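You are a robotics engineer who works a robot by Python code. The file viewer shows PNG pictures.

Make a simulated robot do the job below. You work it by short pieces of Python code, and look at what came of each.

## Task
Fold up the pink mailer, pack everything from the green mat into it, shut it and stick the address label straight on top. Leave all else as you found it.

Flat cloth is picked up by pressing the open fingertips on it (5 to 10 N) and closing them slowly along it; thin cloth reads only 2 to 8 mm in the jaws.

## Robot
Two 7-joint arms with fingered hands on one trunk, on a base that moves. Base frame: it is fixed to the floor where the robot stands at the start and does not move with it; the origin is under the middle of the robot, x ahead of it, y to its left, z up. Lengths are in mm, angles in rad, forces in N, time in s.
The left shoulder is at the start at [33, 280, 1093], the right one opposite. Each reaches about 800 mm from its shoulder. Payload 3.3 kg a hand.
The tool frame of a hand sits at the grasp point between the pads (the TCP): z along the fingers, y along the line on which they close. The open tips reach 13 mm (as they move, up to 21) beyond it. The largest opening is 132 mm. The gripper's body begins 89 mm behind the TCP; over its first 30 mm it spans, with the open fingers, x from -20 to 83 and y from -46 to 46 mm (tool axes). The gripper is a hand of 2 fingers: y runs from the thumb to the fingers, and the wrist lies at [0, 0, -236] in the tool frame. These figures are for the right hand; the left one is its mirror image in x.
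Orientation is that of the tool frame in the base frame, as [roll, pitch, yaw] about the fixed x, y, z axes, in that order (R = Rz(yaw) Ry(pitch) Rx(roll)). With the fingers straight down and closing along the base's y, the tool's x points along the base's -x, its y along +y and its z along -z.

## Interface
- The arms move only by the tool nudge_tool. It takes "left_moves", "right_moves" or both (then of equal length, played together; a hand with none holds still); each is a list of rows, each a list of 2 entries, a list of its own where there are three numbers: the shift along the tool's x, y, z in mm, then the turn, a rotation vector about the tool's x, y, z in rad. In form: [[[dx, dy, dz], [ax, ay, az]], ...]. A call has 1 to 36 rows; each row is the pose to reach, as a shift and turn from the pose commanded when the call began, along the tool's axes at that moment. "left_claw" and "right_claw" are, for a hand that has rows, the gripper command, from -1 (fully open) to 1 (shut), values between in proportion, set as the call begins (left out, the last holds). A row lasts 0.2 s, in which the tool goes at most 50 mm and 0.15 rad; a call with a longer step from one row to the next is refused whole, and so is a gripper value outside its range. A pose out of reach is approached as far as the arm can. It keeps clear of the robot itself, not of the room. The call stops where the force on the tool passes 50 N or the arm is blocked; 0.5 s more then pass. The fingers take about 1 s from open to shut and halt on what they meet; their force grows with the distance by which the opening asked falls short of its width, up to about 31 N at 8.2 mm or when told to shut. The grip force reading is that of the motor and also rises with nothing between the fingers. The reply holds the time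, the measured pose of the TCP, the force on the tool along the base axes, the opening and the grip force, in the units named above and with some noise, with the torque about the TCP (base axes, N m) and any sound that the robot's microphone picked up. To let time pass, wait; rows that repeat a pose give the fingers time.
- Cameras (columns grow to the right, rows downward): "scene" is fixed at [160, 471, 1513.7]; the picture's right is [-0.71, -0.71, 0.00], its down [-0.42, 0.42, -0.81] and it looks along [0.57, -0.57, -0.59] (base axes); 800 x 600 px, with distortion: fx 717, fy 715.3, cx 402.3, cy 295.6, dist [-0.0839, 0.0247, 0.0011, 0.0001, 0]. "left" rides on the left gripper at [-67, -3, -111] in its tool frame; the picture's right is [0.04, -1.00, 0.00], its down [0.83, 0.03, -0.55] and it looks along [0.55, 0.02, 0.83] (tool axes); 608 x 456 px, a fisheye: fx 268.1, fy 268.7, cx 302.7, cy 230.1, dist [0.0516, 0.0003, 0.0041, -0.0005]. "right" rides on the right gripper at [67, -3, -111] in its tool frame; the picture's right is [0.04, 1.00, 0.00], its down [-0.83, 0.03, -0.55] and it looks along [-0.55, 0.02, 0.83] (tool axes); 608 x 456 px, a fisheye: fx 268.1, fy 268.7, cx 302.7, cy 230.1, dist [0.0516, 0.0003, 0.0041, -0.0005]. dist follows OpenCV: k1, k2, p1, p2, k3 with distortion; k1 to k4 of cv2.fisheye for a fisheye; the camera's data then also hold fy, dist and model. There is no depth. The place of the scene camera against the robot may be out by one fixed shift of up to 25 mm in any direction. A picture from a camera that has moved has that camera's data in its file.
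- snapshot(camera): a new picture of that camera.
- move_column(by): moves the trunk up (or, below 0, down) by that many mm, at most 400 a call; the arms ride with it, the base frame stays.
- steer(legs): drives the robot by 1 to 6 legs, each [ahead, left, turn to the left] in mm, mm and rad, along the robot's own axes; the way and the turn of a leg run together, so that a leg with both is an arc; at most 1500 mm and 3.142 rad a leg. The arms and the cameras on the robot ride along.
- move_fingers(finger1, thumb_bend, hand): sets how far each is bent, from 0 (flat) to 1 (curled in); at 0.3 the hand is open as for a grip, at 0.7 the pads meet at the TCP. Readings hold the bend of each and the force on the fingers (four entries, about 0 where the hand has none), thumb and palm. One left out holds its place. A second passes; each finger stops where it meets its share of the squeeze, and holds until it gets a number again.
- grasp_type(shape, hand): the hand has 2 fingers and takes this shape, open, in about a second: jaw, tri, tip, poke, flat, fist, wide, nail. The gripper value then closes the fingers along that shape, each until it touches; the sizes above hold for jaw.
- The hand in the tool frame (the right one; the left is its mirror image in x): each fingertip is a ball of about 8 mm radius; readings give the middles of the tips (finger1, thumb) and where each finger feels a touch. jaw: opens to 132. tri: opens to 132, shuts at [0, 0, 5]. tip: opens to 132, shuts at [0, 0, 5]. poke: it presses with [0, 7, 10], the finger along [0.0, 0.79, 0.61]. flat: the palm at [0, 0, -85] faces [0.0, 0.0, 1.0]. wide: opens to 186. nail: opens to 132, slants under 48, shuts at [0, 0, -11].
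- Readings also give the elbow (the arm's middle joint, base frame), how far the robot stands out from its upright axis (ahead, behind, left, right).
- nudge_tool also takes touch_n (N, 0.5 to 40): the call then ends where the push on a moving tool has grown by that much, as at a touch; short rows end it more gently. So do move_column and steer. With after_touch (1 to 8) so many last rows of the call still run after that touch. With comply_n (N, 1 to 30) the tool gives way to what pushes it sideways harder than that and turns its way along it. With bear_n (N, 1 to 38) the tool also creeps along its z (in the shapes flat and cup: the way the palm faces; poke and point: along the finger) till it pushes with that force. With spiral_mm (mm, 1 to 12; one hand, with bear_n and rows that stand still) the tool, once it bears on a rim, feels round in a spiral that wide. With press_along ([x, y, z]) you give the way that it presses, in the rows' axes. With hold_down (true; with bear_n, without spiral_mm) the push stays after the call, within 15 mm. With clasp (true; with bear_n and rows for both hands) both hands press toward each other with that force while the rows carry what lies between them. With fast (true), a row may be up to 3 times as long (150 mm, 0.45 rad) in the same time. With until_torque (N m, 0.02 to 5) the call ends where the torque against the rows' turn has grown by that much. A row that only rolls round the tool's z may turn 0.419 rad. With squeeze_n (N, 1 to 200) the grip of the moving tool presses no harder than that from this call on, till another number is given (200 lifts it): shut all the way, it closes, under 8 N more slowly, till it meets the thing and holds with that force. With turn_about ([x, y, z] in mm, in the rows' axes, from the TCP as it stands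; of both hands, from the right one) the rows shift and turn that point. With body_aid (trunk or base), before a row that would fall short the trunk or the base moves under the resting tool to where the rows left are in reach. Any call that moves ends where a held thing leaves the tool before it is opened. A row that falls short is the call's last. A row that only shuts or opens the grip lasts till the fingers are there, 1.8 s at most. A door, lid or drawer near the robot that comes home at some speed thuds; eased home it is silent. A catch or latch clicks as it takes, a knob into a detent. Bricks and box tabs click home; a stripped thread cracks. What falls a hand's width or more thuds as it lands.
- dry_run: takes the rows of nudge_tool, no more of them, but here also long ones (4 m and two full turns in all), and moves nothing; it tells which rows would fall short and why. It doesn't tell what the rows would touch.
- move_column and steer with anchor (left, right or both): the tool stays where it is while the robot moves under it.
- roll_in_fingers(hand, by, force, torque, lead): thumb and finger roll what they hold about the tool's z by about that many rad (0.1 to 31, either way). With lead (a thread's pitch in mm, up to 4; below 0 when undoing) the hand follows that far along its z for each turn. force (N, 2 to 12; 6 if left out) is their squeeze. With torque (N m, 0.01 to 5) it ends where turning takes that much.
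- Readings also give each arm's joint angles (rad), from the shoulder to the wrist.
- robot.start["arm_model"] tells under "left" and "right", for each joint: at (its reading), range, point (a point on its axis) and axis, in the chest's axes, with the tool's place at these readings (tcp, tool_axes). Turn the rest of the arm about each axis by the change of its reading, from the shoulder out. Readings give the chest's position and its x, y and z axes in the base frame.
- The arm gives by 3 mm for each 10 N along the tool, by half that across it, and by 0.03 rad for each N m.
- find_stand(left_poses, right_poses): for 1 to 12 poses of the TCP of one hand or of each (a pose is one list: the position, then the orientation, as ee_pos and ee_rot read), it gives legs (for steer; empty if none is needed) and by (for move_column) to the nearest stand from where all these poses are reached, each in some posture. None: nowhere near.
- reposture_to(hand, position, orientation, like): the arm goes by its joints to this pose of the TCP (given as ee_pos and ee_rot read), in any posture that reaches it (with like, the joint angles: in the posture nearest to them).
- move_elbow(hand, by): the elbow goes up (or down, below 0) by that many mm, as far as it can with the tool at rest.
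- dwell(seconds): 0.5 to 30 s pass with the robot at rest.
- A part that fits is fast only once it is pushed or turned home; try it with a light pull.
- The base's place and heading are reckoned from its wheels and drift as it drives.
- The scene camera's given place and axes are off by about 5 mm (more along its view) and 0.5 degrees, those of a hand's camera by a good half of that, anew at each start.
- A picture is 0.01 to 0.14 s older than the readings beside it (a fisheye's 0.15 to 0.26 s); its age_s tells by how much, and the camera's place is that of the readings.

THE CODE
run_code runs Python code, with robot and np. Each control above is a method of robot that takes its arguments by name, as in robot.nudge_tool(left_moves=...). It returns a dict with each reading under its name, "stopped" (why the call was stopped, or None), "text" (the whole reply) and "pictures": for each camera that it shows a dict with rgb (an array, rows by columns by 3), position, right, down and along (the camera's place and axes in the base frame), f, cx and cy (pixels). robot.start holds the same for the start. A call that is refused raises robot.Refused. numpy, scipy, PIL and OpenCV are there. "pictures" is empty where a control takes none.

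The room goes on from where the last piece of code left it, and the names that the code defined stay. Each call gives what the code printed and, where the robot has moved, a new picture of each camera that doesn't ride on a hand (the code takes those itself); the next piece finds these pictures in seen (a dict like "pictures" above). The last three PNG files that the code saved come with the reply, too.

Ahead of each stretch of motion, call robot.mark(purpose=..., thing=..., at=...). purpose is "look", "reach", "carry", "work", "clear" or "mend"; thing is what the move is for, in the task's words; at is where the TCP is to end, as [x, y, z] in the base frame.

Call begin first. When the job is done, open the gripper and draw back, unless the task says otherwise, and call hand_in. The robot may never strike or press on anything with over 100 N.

Request:
begin()

```text
The code runs in /workdir/runs/start0.
time: 0.0
left_ee_pos: [283.1, -3.6, 1087.4]
left_ee_rot: [3.139, -0.002, 3.141]
left_ft_force: [0.0, 0.2, -0.1]
left_torque: [0.01, 0.01, -0.01]
left_grip_width: 131.9
left_grip_force: 0.1
left_shape: jaw
left_bend: [0.3, 0.3]
left_finger forces: [0.1, 0.0, 0.1, 0.0, 0.1, 0.1]
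left_fingertips: [[-0.3, 74.2, 5.9], [0.0, -75.2, 4.4]]
left_joint angles: [2.74, -0.246, -1.794, 1.276, -1.452, 1.168, -1.677]
left_elbow: [161.6, 182.5, 1339.3]
right_ee_pos: [301.7, -276.2, 1037.8]
right_ee_rot: [3.141, -0.001, 3.142]
right_ft_force: [0.9, 0.3, -1.4]
right_torque: [-0.03, 0.0, -0.02]
right_grip_width: 131.7
right_grip_force: 0.0
right_shape: jaw
right_bend: [0.3, 0.3]
right_finger forces: [0.1, 0.0, 0.1, 0.0, 0.0, 0.0]
right_fingertips: [[0.3, 74.0, 5.2], [0.2, -73.5, 4.9]]
right_joint angles: [2.761, 0.637, -2.023, 2.047, -1.459, 0.895, 1.25]
right_elbow: [147.9, -431.7, 1311.4]
trunk travel left (down, up): [-375.0, 386.0]
robot x, y, heading: [-2.0, -3.6, 0.001]
stands out: [375.0, 302.0, 342.0, 504.0]
chest position: [16.9, -2.3, 1093.9]
chest axes: [[0.9978, 0.0001, -0.0663], [0.0, 1.0, 0.0016], [0.0663, -0.0016, 0.9978]]
at 0 s; pictures: scene
```

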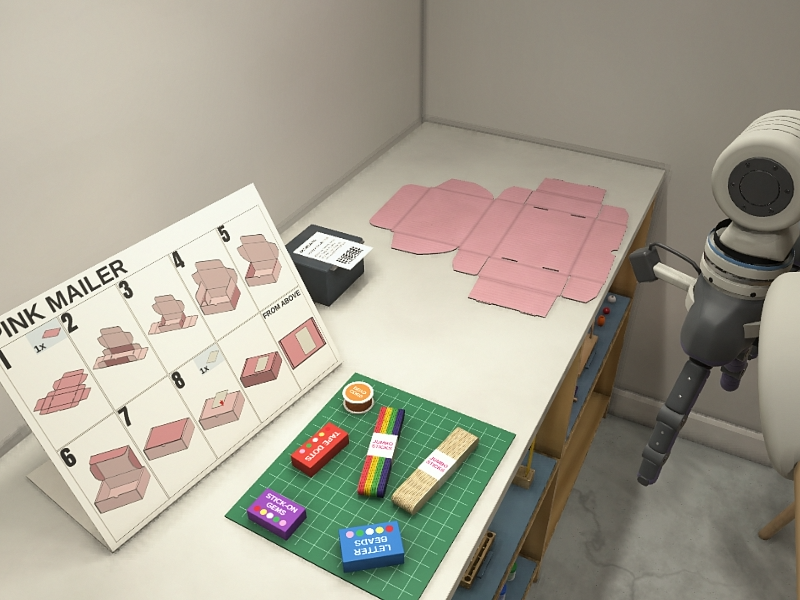

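```python
import numpy as np, cv2
from PIL import Image
print(robot.start.keys())
for k,v in robot.start.items():
    if k not in('pictures','text'): print(k, v)
sc=robot.start['pictures']['scene']
print({k:v for k,v in sc.items() if k!='rgb'})
im=Image.fromarray(sc['rgb'])
im.crop((0,170,360,560)).resize((1440,1560),Image.LANCZOS).save('a.png')
im.crop((340,150,680,340)).resize((1700,950),Image.LANCZOS).save('b.png')
im.crop((210,350,540,600)).resize((1320,1000),Image.LANCZOS).save('c.png')
```

```text
dict_keys(['stopped', 'text', 'time', 'left_ee_pos', 'left_ee_rot', 'left_ft_force', 'left_torque', 'left_grip_width', 'left_grip_force', 'left_shape', 'left_bend', 'left_finger forces', 'left_fingertips', 'left_joint angles', 'left_elbow', 'right_ee_pos', 'right_ee_rot', 'right_ft_force', 'right_torque', 'right_grip_width', 'right_grip_force', 'right_shape', 'right_bend', 'right_finger forces', 'right_fingertips', 'right_joint angles', 'right_elbow', 'trunk travel left (down, up)', 'robot x, y, heading', 'stands out', 'chest position', 'chest axes', 'pictures', 'arm_model'])
stopped None
time 0.0
left_ee_pos [283.1, -3.6, 1087.4]
left_ee_rot [3.139, -0.002, 3.141]
left_ft_force [0.0, 0.2, -0.1]
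left_torque [0.01, 0.01, -0.01]
left_grip_width 131.9
left_grip_force 0.1
left_shape jaw
left_bend [0.3, 0.3]
left_finger forces [0.1, 0.0, 0.1, 0.0, 0.1, 0.1]
left_fingertips [[-0.3, 74.2, 5.9], [0.0, -75.2, 4.4]]
left_joint angles [2.74, -0.246, -1.794, 1.276, -1.452, 1.168, -1.677]
left_elbow [161.6, 182.5, 1339.3]
right_ee_pos [301.7, -276.2, 1037.8]
right_ee_rot [3.141, -0.001, 3.142]
right_ft_force [0.9, 0.3, -1.4]
right_torque [-0.03, 0.0, -0.02]
right_grip_width 131.7
right_grip_force 0.0
right_shape jaw
right_bend [0.3, 0.3]
right_finger forces [0.1, 0.0, 0.1, 0.0, 0.0, 0.0]
right_fingertips [[0.3, 74.0, 5.2], [0.2, -73.5, 4.9]]
right_joint angles [2.761, 0.637, -2.023, 2.047, -1.459, 0.895, 1.25]
right_elbow [147.9, -431.7, 1311.4]
trunk travel left (down, up) [-375.0, 386.0]
robot x, y, heading [-2.0, -3.6, 0.001]
stands out [375.0, 302.0, 342.0, 504.0]
chest position [16.9, -2.3, 1093.9]
chest axes [[0.9978, 0.0001, -0.0663], [0.0, 1.0, 0.0016], [0.0663, -0.0016, 0.9978]]
arm_model {'left': {'at': [2.74087, -0.24557, -1.79333, 1.27636, -1.45176, 1.16693, -1.67639], 'range': [[-1.15192, 2.96706], [-0.40143, 2.56563], [-2.56563, 2.56563], [0.03491, 2.51327], [-1.46608, 1.46608], [-2.00713, 2.00713], [-3.00197, 3.00197]], 'point': [[16.8, 215.9, 0.5], [16.8, 281.9, 0.3], [49.7, 260.8, 78.5], [129.4, 184.7, 252.3], [181.5, -7.3, 273.1], [247.9, -0.5, 249.7], [251.7, -0.6, 194.8]], 'axis': [[-0.0001, -1.0, 0.0016], [-0.9219, 0.0007, 0.3875], [-0.3759, 0.2418, -0.8946], [0.9199, 0.2135, -0.3288], [-0.3273, -0.0433, -0.9439], [-0.105, 0.9944, -0.0093], [-0.0681, 0.0021, 0.9977]], 'slides': [False, False, False, False, False, False, False], 'tcp': [264.0, -1.0, 13.9], 'tool_axes': [[-0.9977, 0.0001, -0.0681], [0.0002, 1.0, -0.0021], [0.0681, -0.0021, -0.9977]]}, 'right':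 {'at': [2.76146, 0.63635, -2.02231, 2.0464, -1.45979, 0.895, 1.24931], 'range': [[-1.15192, 2.96706], [-0.40143, 2.56563], [-2.56563, 2.56563], [0.03491, 2.51327], [-1.46608, 1.46608], [-2.00713, 2.00713], [-3.00197, 3.00197]], 'point': [[16.8, -212.4, 1.1], [16.8, -278.5, 1.2], [42.7, -330.3, 66.6], [120.1, -430.7, 228.7], [214.6, -255.0, 243.0], [269.9, -272.5, 202.5], [273.6, -272.7, 147.6]], 'axis': [[-0.0001, -1.0, 0.0016], [0.9296, -0.0007, -0.3684], [0.2963, -0.5931, 0.7487], [-0.741, 0.3519, 0.572], [0.5393, -0.1956, 0.819], [0.3156, 0.9487, 0.0188], [0.0675, -0.0027, -0.9977]], 'slides': [False, False, False, False, False, False, False], 'tcp': [285.8, -273.2, -33.4], 'tool_axes': [[-0.9977, 0.0002, -0.0675], [0.0004, 1.0, -0.0027], [0.0675, -0.0027, -0.9977]]}}
{'position': array([ 160. ,  471. , 1513.7]), 'right': array([-0.7084, -0.7058,  0.    ]), 'down': array([-0.416 ,  0.4176, -0.8078]), 'along': array([ 0.5701, -0.5723, -0.5894]), 'f': 717.0, 'cx': 402.3, 'cy': 295.6, 'fy': 715.3, 'dist': array([-0.0839,  0.0247,  0.0011,  0.0001,  0.    ]), 'model': 'radial', 'age_s': 0.057}
at 0 s; pictures: a.png, b.png, c.png
```

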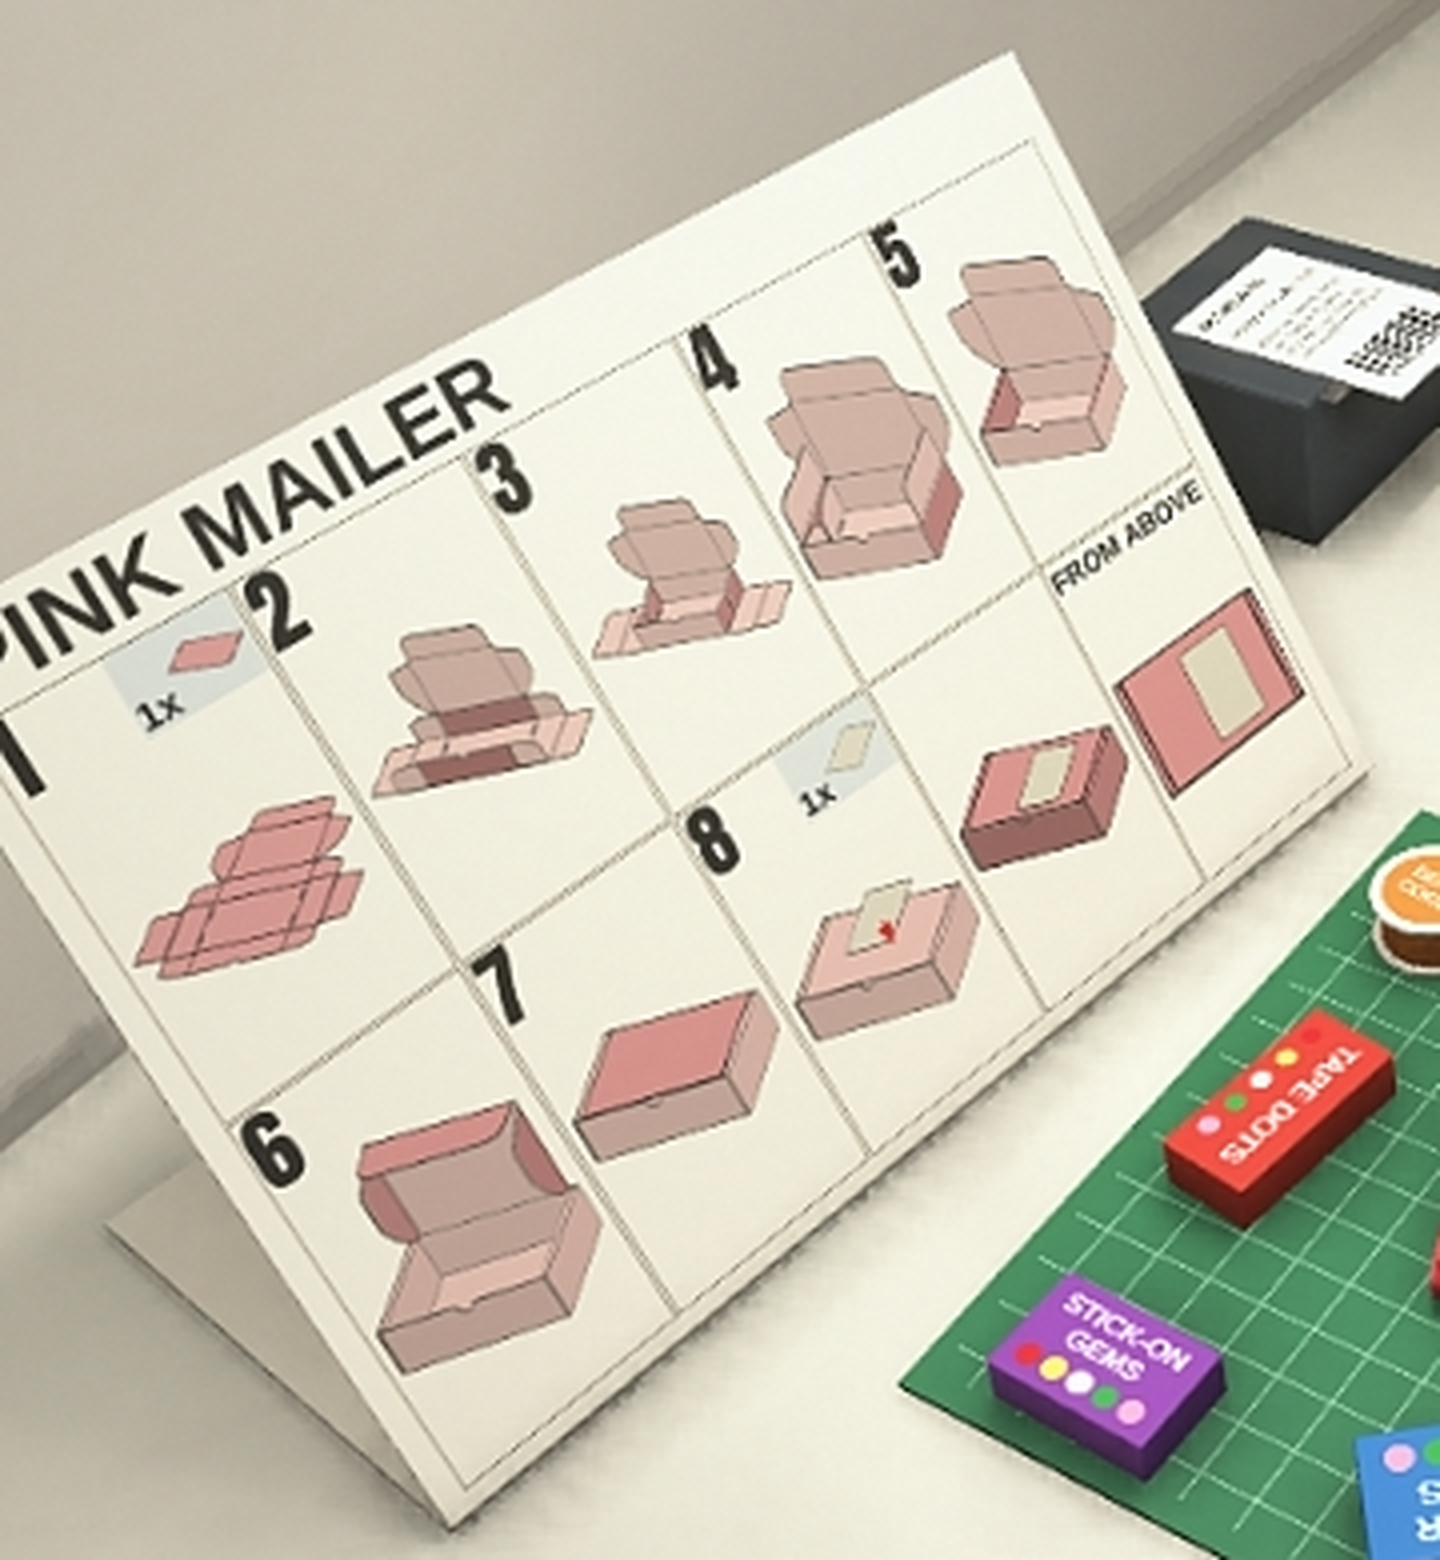

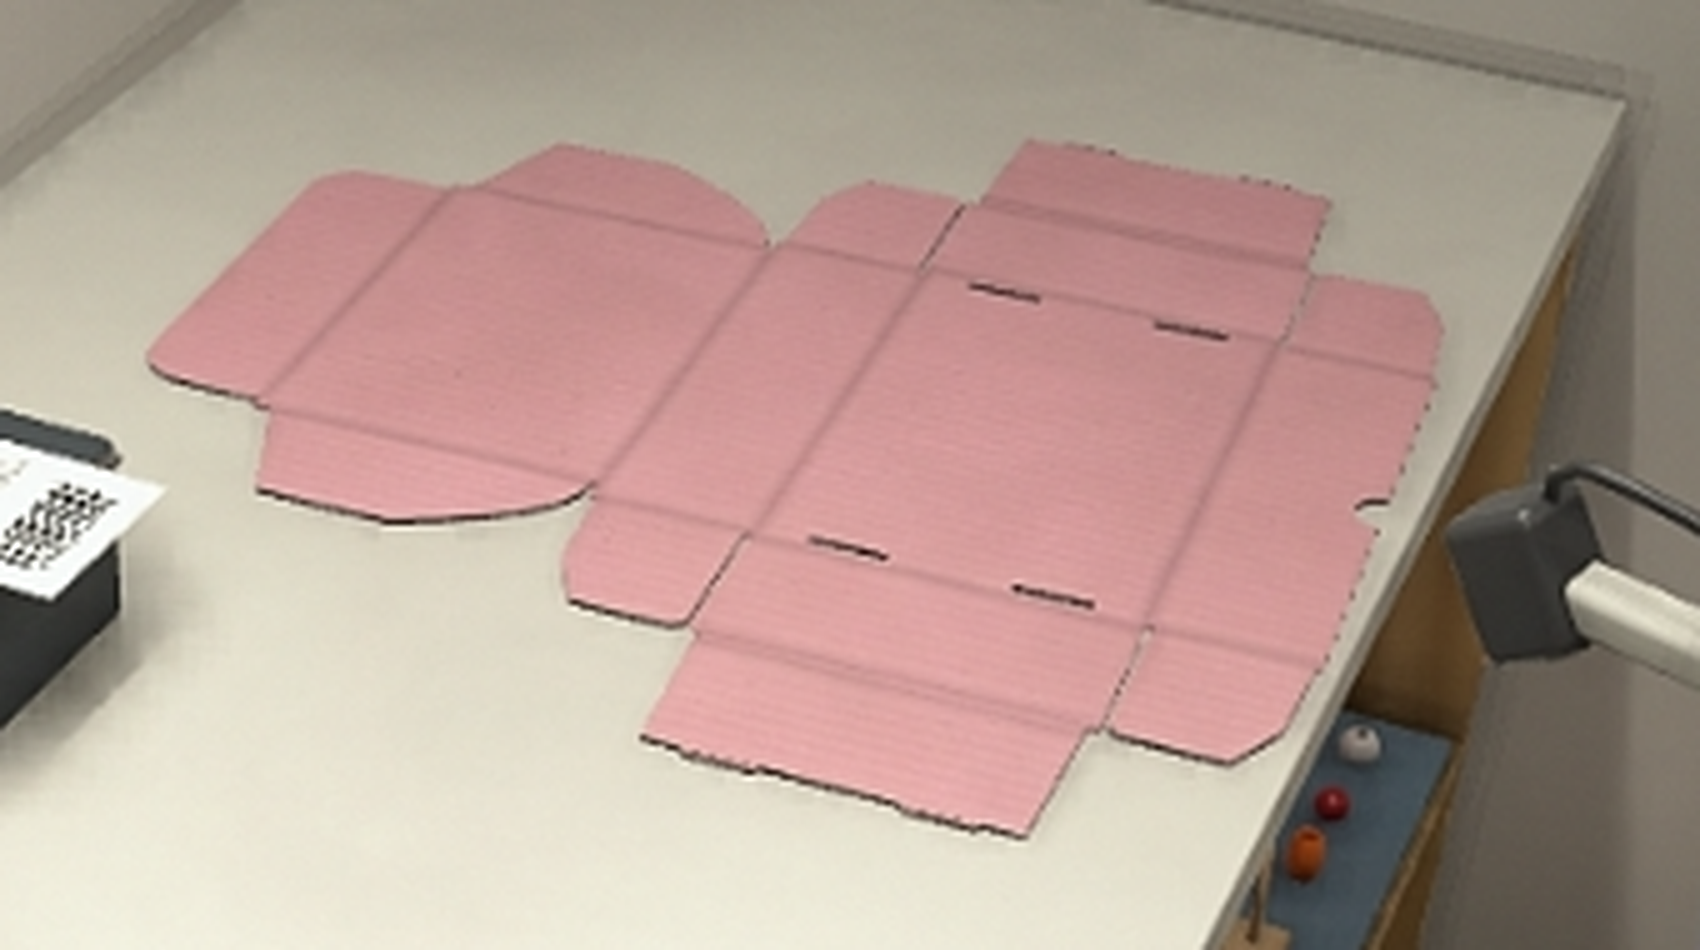

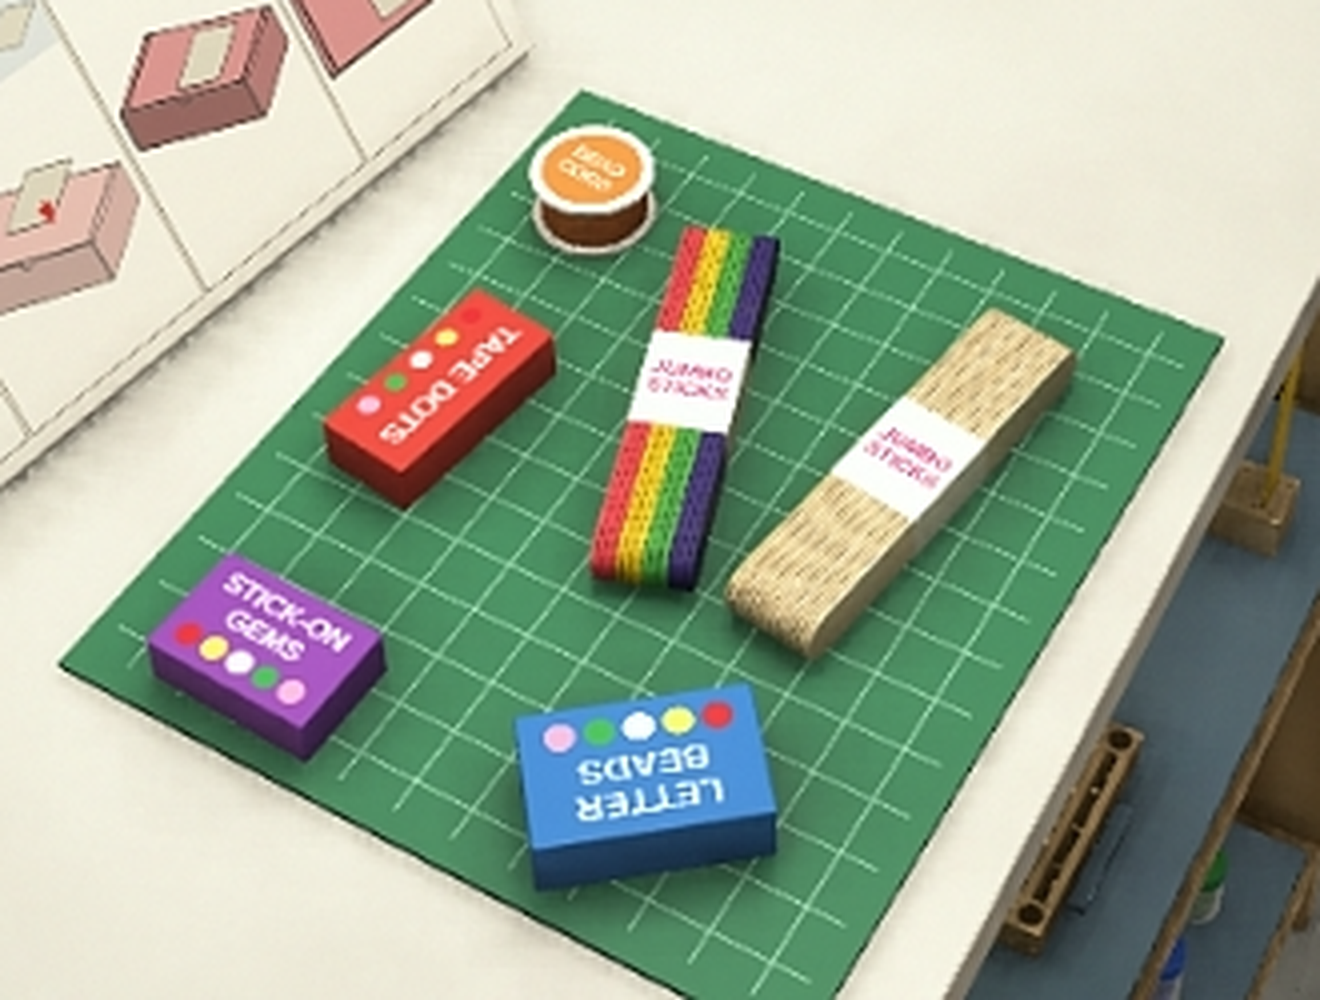

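```python
L=robot.snapshot(camera='left'); R=robot.snapshot(camera='right')
print(L['text'])
L0=L['pictures']['left']; R0=R['pictures']['right']
for p in (L0,R0): print({k:v for k,v in p.items() if k!='rgb'})
Image.fromarray(L0['rgb']).resize((1216,912),Image.LANCZOS).save('a.png')
Image.fromarray(R0['rgb']).resize((1216,912),Image.LANCZOS).save('b.png')
```

```text
taken
{'position': array([ 351.1,   -7.4, 1199.4]), 'right': array([-4.150e-02, -9.992e-01, -7.000e-04]), 'down': array([-0.8315,  0.0342,  0.5545]), 'along': array([-0.554 ,  0.0235, -0.8321]), 'f': 268.1, 'cx': 302.7, 'cy': 230.1, 'fy': 268.7, 'dist': array([ 0.0516,  0.0003,  0.0041, -0.0005]), 'model': 'fisheye', 'age_s': 0.181}
{'position': array([ 236.7, -279.7, 1149.5]), 'right': array([-4.120e-02,  9.992e-01, -4.000e-04]), 'down': array([0.8341, 0.0346, 0.5505]), 'along': array([ 0.5502,  0.0224, -0.8348]), 'f': 268.1, 'cx': 302.7, 'cy': 230.1, 'fy': 268.7, 'dist': array([ 0.0516,  0.0003,  0.0041, -0.0005]), 'model': 'fisheye', 'age_s': 0.204}
at 0 s; pictures: a.png, b.png
```

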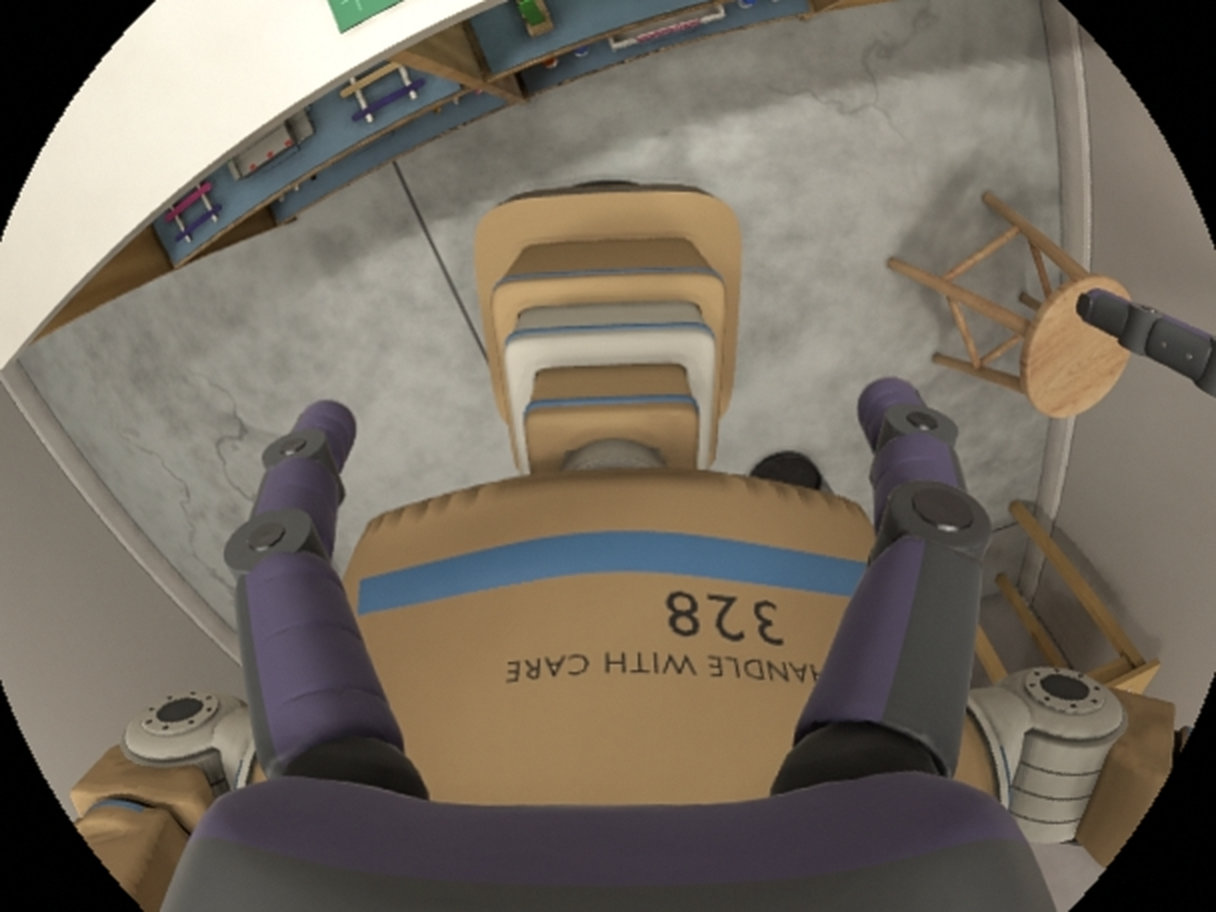

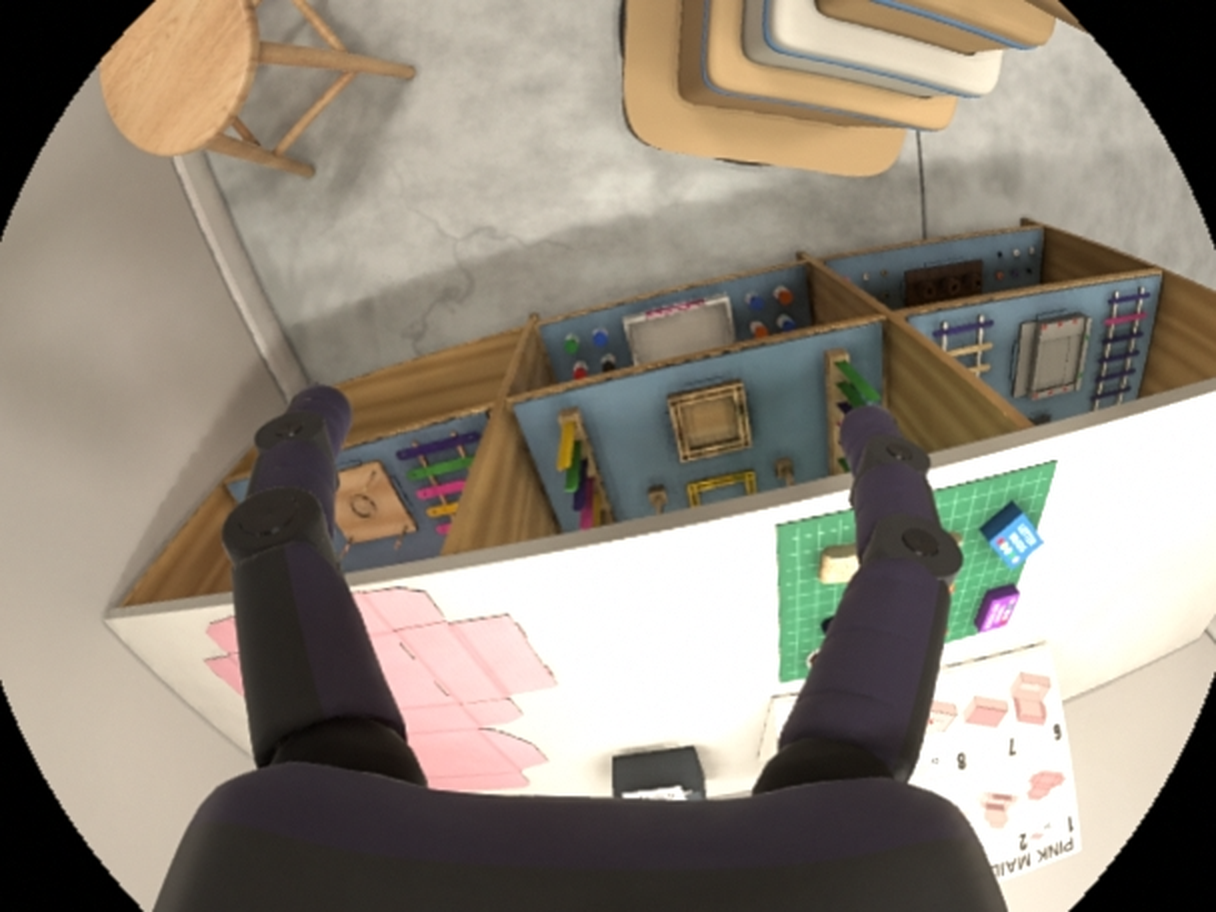

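```python
from scipy.spatial.transform import Rotation as Rot
def Kof(p): return np.array([[p['f'],0,p['cx']],[0,p['fy'],p['cy']],[0,0,1.]])
def Rof(p): return np.array([p['right'],p['down'],p['along']],float)  # rows
def ray(p,uv):
    uv=np.array(uv,float).reshape(-1,1,2)
    if p['model']=='fisheye':
        # own inverse (works beyond 90 deg)
        x=(uv[:,0,0]-p['cx'])/p['f']; y=(uv[:,0,1]-p['cy'])/p['fy']
        td=np.hypot(x,y); k=p['dist']; t=td.copy()
        for _ in range(20):
            f=t*(1+k[0]*t**2+k[1]*t**4+k[2]*t**6+k[3]*t**8)-td
            df=1+3*k[0]*t**2+5*k[1]*t**4+7*k[2]*t**6+9*k[3]*t**8
            t-=f/df
        s=np.sin(t)/np.maximum(td,1e-9)
        d=np.stack([x*s,y*s,np.cos(t)],1)
    else:
        n=cv2.undistortPointsIter(uv,Kof(p),np.array(p['dist']),None,None,(3,50,1e-9)).reshape(-1,2)
        d=np.c_[n,np.ones(len(n))]
    d=d@Rof(p); return d/np.linalg.norm(d,axis=1,keepdims=True)
def proj(p,X):
    X=np.array(X,float).reshape(-1,3); c=(X-p['position'])@Rof(p).T
    if p['model']=='fisheye':
        r=np.hypot(c[:,0],c[:,1]); t=np.arctan2(r,c[:,2]); k=p['dist']
        td=t*(1+k[0]*t**2+k[1]*t**4+k[2]*t**6+k[3]*t**8)
        s=td/np.maximum(r,1e-9)
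        return np.c_[p['cx']+p['f']*c[:,0]*s,p['cy']+p['fy']*c[:,1]*s]
    x=c[:,0]/c[:,2]; y=c[:,1]/c[:,2]; k1,k2,p1,p2,k3=p['dist']; r2=x*x+y*y
    g=1+k1*r2+k2*r2**2+k3*r2**3
    xd=x*g+2*p1*x*y+p2*(r2+2*x*x); yd=y*g+p1*(r2+2*y*y)+2*p2*x*y
    return np.c_[p['cx']+p['f']*xd,p['cy']+p['fy']*yd]
def onz(p,uv,z):
    d=ray(p,uv); t=(z-p['position'][2])/d[:,2]; return p['position']+d*t[:,None]
def tri(obs):
    A=np.zeros((3,3)); b=np.zeros(3); ds=[]
    for p,uv in obs:
        d=ray(p,uv)[0]; M=np.eye(3)-np.outer(d,d); A+=M; b+=M@p['position']; ds.append((M,p['position']))
    X=np.linalg.solve(A,b); return X,[round(float(np.linalg.norm(M@(X-o))),1) for M,o in ds]
def crop(p,box,s,name,grid=0):
    im=Image.fromarray(p['rgb']).crop(box); im=im.resize((int(im.width*s),int(im.height*s)),Image.LANCZOS); im.save(name)
def ortho(p,xr,yr,z,res=1.0):
    # top view: up = +x, right = -y
    xs=np.arange(xr[1],xr[0],-res); ys=np.arange(yr[1],yr[0],-res)
    X,Y=np.meshgrid(xs,ys,indexing='ij'); P=np.stack([X,Y,np.full_like(X,z)],-1).reshape(-1,3)
    uv=proj(p,P).reshape(len(xs),len(ys),2).astype(np.float32)
    return cv2.remap(p['rgb'],uv[...,0],uv[...,1],cv2.INTER_CUBIC)
np.set_printoptions(precision=1,suppress=True,linewidth=150)
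S0=sc
# correspondences (scene px, right px /2 )
pairs={'matFR':((516,434.5),(777/2,524/2)),'matBR':((355.5,372.5),(780/2,682/2)),'tableFR':((665,170),(107/2,619/2)),'sideFl':((545.5,317),(513/2,615/2)),'sideBl':((468,297.5),(556/2,684/2))}
for k,(a,b) in pairs.items(): print(k,*tri([(S0,np.array(a)-.5),(R0,np.array(b)-.5)]))
```

```text
matFR [ 528.5 -114.7  792. ] [3.7, 3.7]
matBR [776.2 -45.9 793.3] [4.9, 4.9]
tableFR [ 774.6 -992.2  798.9] [1.3, 1.3]
sideFl [ 652.4 -354.7  796.4] [4.7, 4.7]
sideBl [ 785.1 -314.7  789.1] [5.2, 5.2]
at 0 s; pictures: none, as the robot has not moved
```

```python
def ortho_img(p,xr,yr,z,res,name,step=50):
    im=ortho(p,xr,yr,z,res).copy()
    for x in range(int(np.ceil(xr[0]/step))*step,int(xr[1]),step):
        r=int((xr[1]-x)/res); cv2.line(im,(0,r),(12,r),(0,0,255),1); cv2.putText(im,str(x),(14,r+4),0,0.4,(0,0,255),1)
        for y in range(int(np.ceil(yr[0]/step))*step,int(yr[1]),step):
            c=int((yr[1]-y)/res); cv2.drawMarker(im,(c,r),(0,0,255),0,5,1)
    for y in range(int(np.ceil(yr[0]/step))*step,int(yr[1]),step):
        c=int((yr[1]-y)/res); cv2.putText(im,str(y),(c-14,12),0,0.4,(0,0,255),1)
    Image.fromarray(im).save(name)
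ortho_img(S0,(350,1450),(-1100,450),795,1.0,'a.png',100)
ortho_img(S0,(600,1300),(-900,-250),795,0.6,'b.png')
```

```text
at 0 s; pictures: a.png, b.png
```

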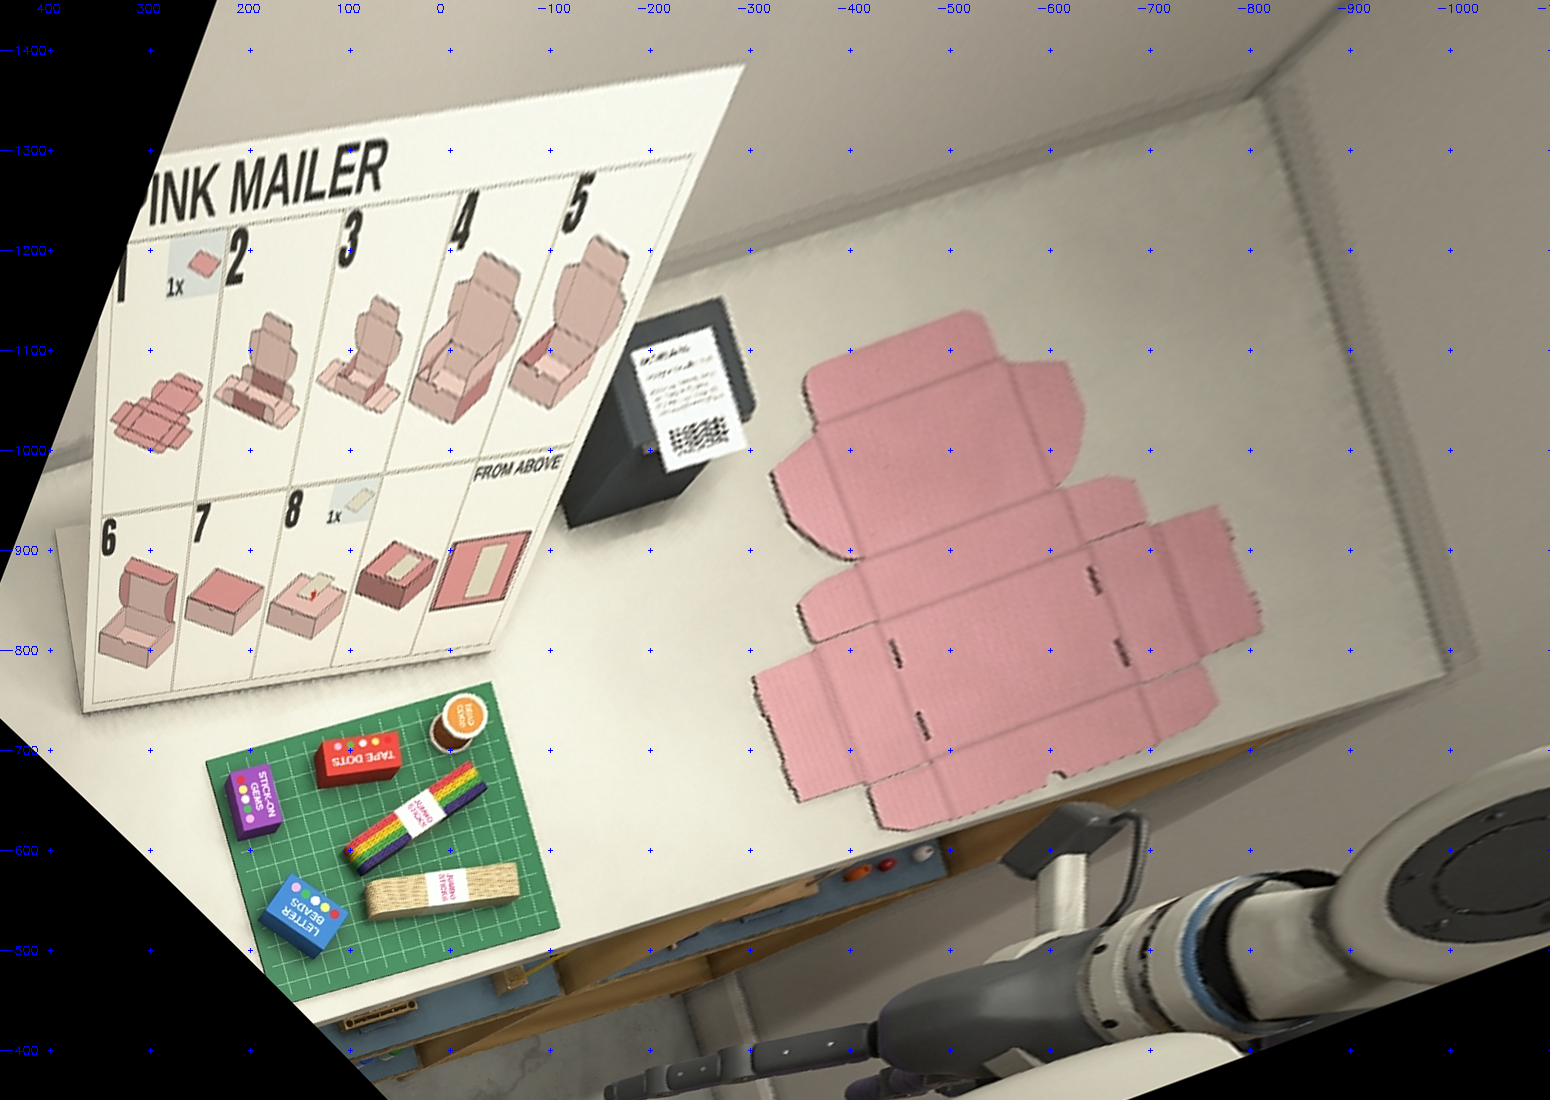

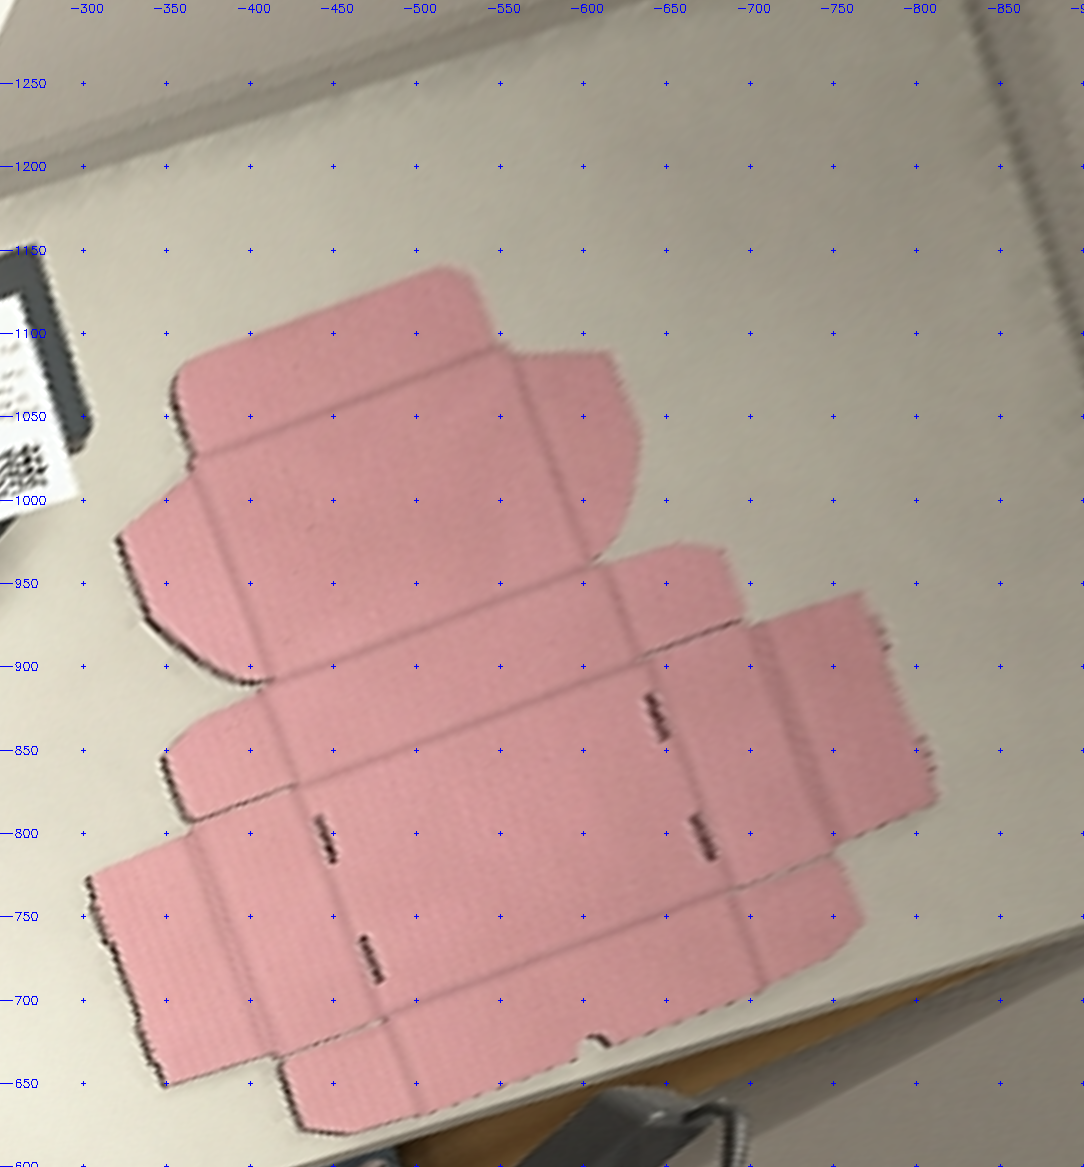

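```python
ortho_img(R0,(-500,1000),(-1400,600),0,1.6,'a.png',200)
ortho_img(L0,(-1000,700),(-1500,900),0,2.0,'b.png',200)
for n,a,b in [('stool leg1',(413,73),(890,262)),('stool leg2',(312,173),(987,197)),('seat centre',(178,60),(1076,345))]:
    print(n,*tri([(R0,np.array(a)/2),(L0,np.array(b)/2)]), onz(R0,np.array(a)/2,0), onz(L0,np.array(b)/2,0))
```

```text
stool leg1 [  93.2 -664.3   18.5] [2.0, 2.0] [[  89.  -669.8    0. ]] [[  91.1 -675.4    0. ]]
stool leg2 [ 277.5 -892.6   42.7] [2.1, 2.1] [[ 277.1 -915.1    0. ]] [[ 276.7 -926.6    0. ]]
seat centre [  67.  -880.7  437.4] [0.2, 0.2] [[  -36.9 -1249.9     0. ]] [[  -96.3 -1381.7     0. ]]
at 0 s; pictures: a.png, b.png
```

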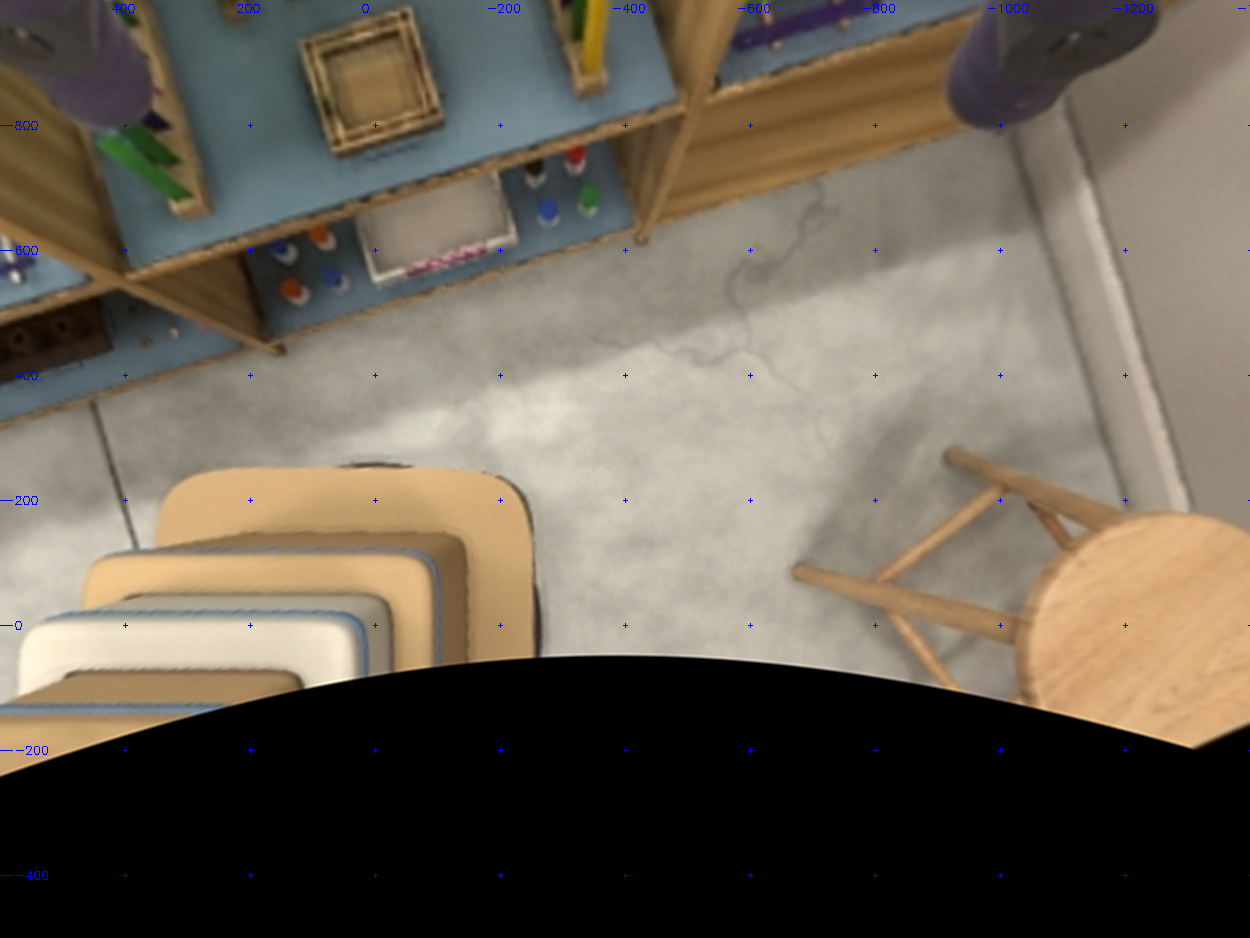

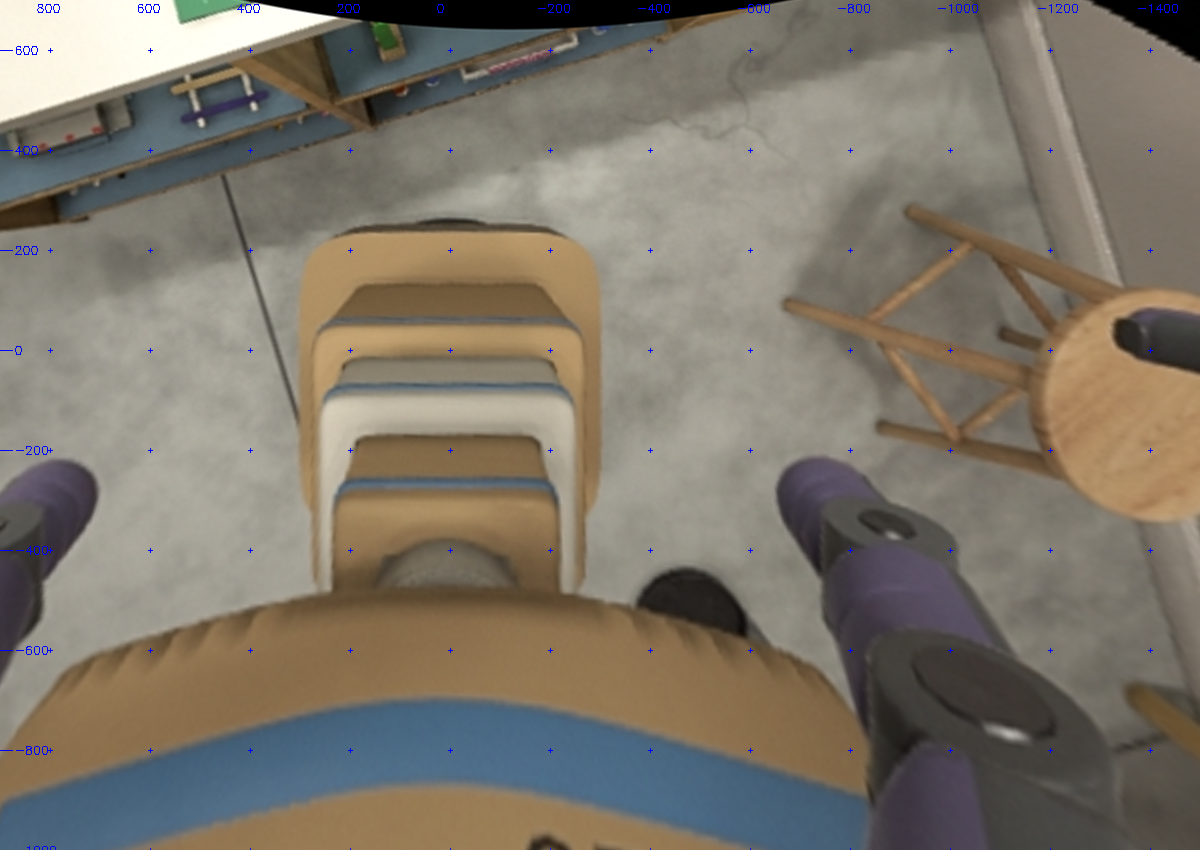

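```python
import time
AM=robot.start['arm_model']
def fk(side,q,full=False):
    m=AM[side]; Rr=np.eye(3); t=np.zeros(3); pts=[]; axs=[]
    for i in range(7):
        p=np.array(m['point'][i]); a=np.array(m['axis'][i]); a=a/np.linalg.norm(a)
        pts.append(Rr@p+t); axs.append(Rr@a)
        Ri=Rot.from_rotvec(a*(q[i]-m['at'][i])).as_matrix()
        t=t+Rr@(p-Ri@p); Rr=Rr@Ri
    P=Rr@np.array(m['tcp'])+t; A=Rr@np.array(m['tool_axes']).T
    return (P,A,np.array(pts),np.array(axs)) if full else (P,A)
for s in('left','right'):
    P,A,pts,axs=fk(s,np.zeros(7),True); print(s,P);print(np.round(A,2).tolist());print(pts);print(np.round(axs,2).tolist())
th=np.radians(17.3); nU=np.array([np.cos(th),np.sin(th),0]); nV=np.array([-np.sin(th),np.cos(th),0])
def W(u,v,z): return u*nU+v*nV+np.array([0,0,z])
for pose in [list(W(595,-771,810))+[np.pi,0,np.pi+th], list(W(937,-771,810))+[np.pi,0,np.pi+th]]:
    print(robot.find_stand(right_poses=[pose]))
print(robot.find_stand(right_poses=[list(W(595,-880,810))+[np.pi,0,np.pi+th]],left_poses=[list(W(595,-660,810))+[np.pi,0,np.pi+th]]))
crop(S0,(610,90,800,500),4,'a.png')
```

```text
left [  18.8  280.6 -795.9]
[[0.0, 1.0, 0.0], [1.0, -0.0, -0.0], [-0.0, 0.0, -1.0]]
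[[  16.8  215.9    0.5]
 [  16.8  281.9    0.5]
 [  17.   281.8  -86.9]
 [  45.9  281.5 -290.7]
 [  18.   281.1 -488.8]
 [  18.3  281.  -559.5]
 [  18.4  280.9 -614.5]]
[[-0.0, -1.0, 0.0], [1.0, -0.0, 0.0], [-0.0, 0.0, 1.0], [-0.0, -1.0, 0.0], [1.0, -0.0, 0.0], [-0.0, -1.0, 0.0], [-0.0, 0.0, 1.0]]
right [  18.9 -279.7 -795.2]
[[0.0, 1.0, 0.0], [1.0, -0.0, -0.0], [-0.0, 0.0, -1.0]]
[[  16.8 -212.4    1.1]
 [  16.8 -278.5    1.2]
 [  17.  -278.6  -86.1]
 [  45.8 -279.  -289.9]
 [  18.1 -279.3 -488. ]
 [  18.2 -279.5 -558.7]
 [  18.4 -279.5 -613.7]]
[[-0.0, -1.0, 0.0], [-1.0, 0.0, -0.0], [0.0, -0.0, -1.0], [-0.0, -1.0, 0.0], [-1.0, 0.0, -0.0], [-0.0, -1.0, 0.0], [0.0, -0.0, -1.0]]
{'stopped': None, 'text': 'legs: [[225.0, -225.0, 0.0], [0.0, 0.0, 0.524]]\nby: 0.0', 'legs': [[225.0, -225.0, 0.0], [0.0, 0.0, 0.524]], 'by': 0.0, 'pictures': {}}
{'stopped': None, 'text': 'legs: None\nby: None', 'legs': None, 'by': None, 'pictures': {}}
{'stopped': None, 'text': 'legs: None\nby: None', 'legs': None, 'by': None, 'pictures': {}}
at 0 s; pictures: scene, a.png
```

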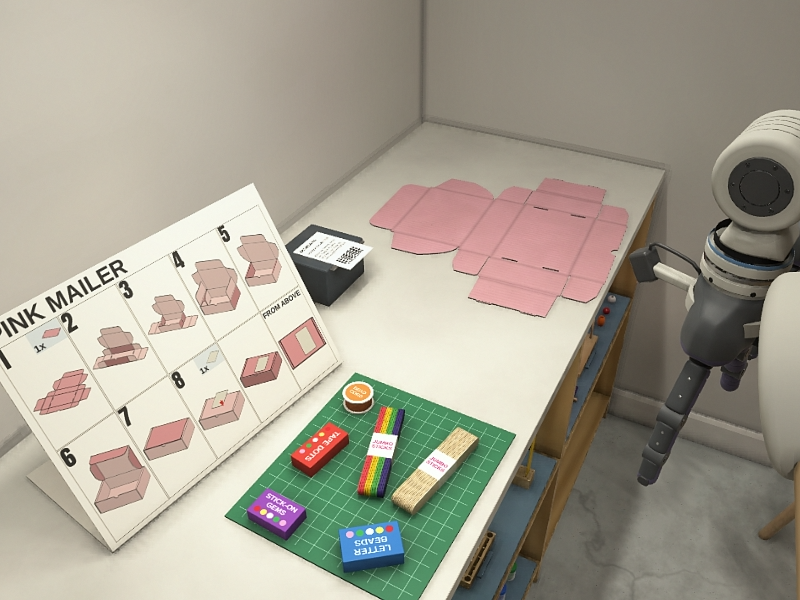

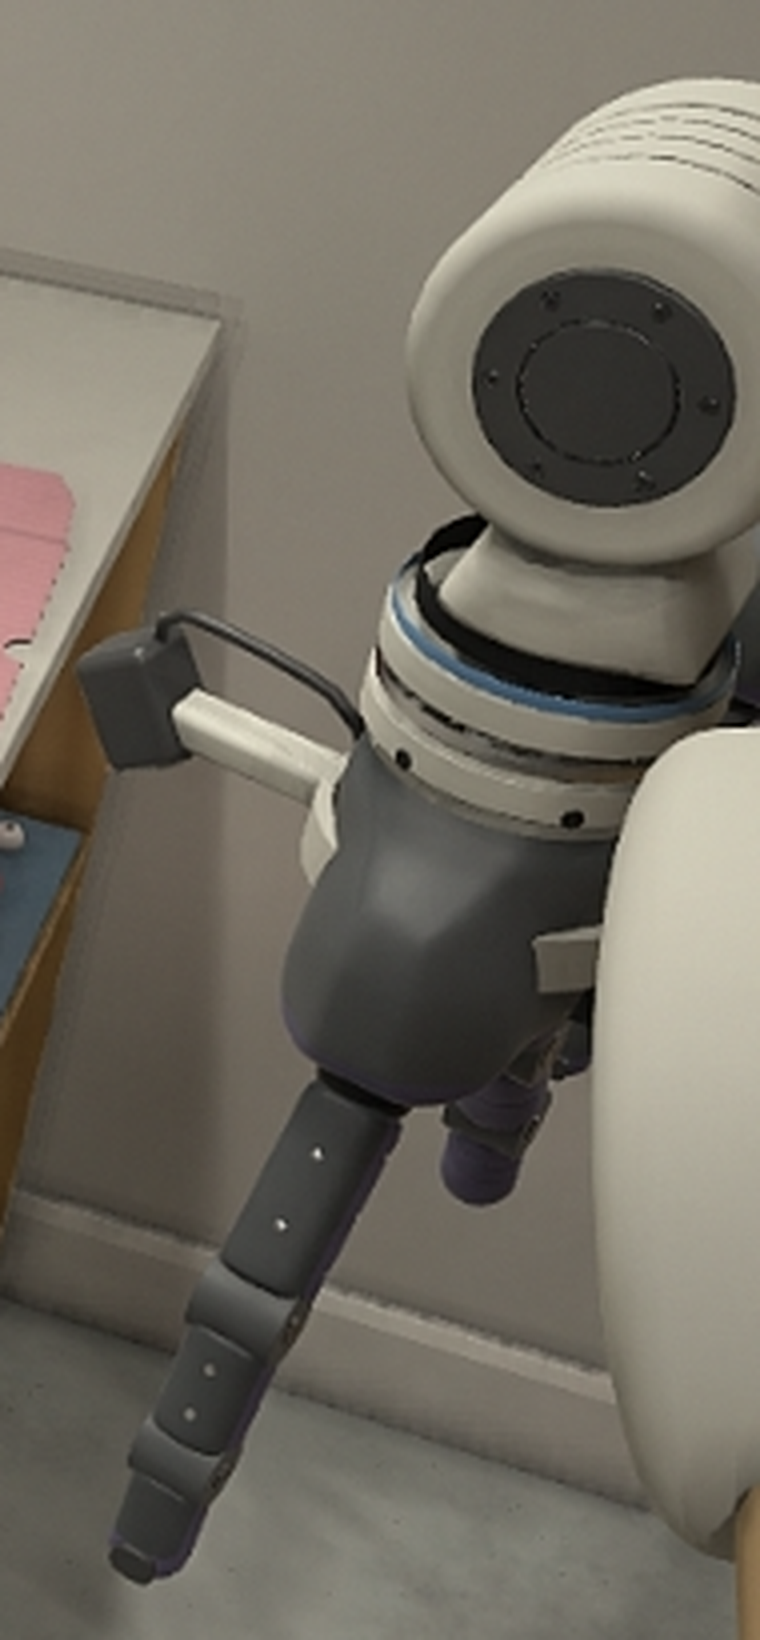

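```python
crop(L0,(520,130,608,210),12,'a.png')
crop(R0,(90,180,230,410),5,'b.png')
crop(S0,(625,400,705,495),12,'c.png')
```

```text
at 0 s; pictures: a.png, b.png, c.png
```

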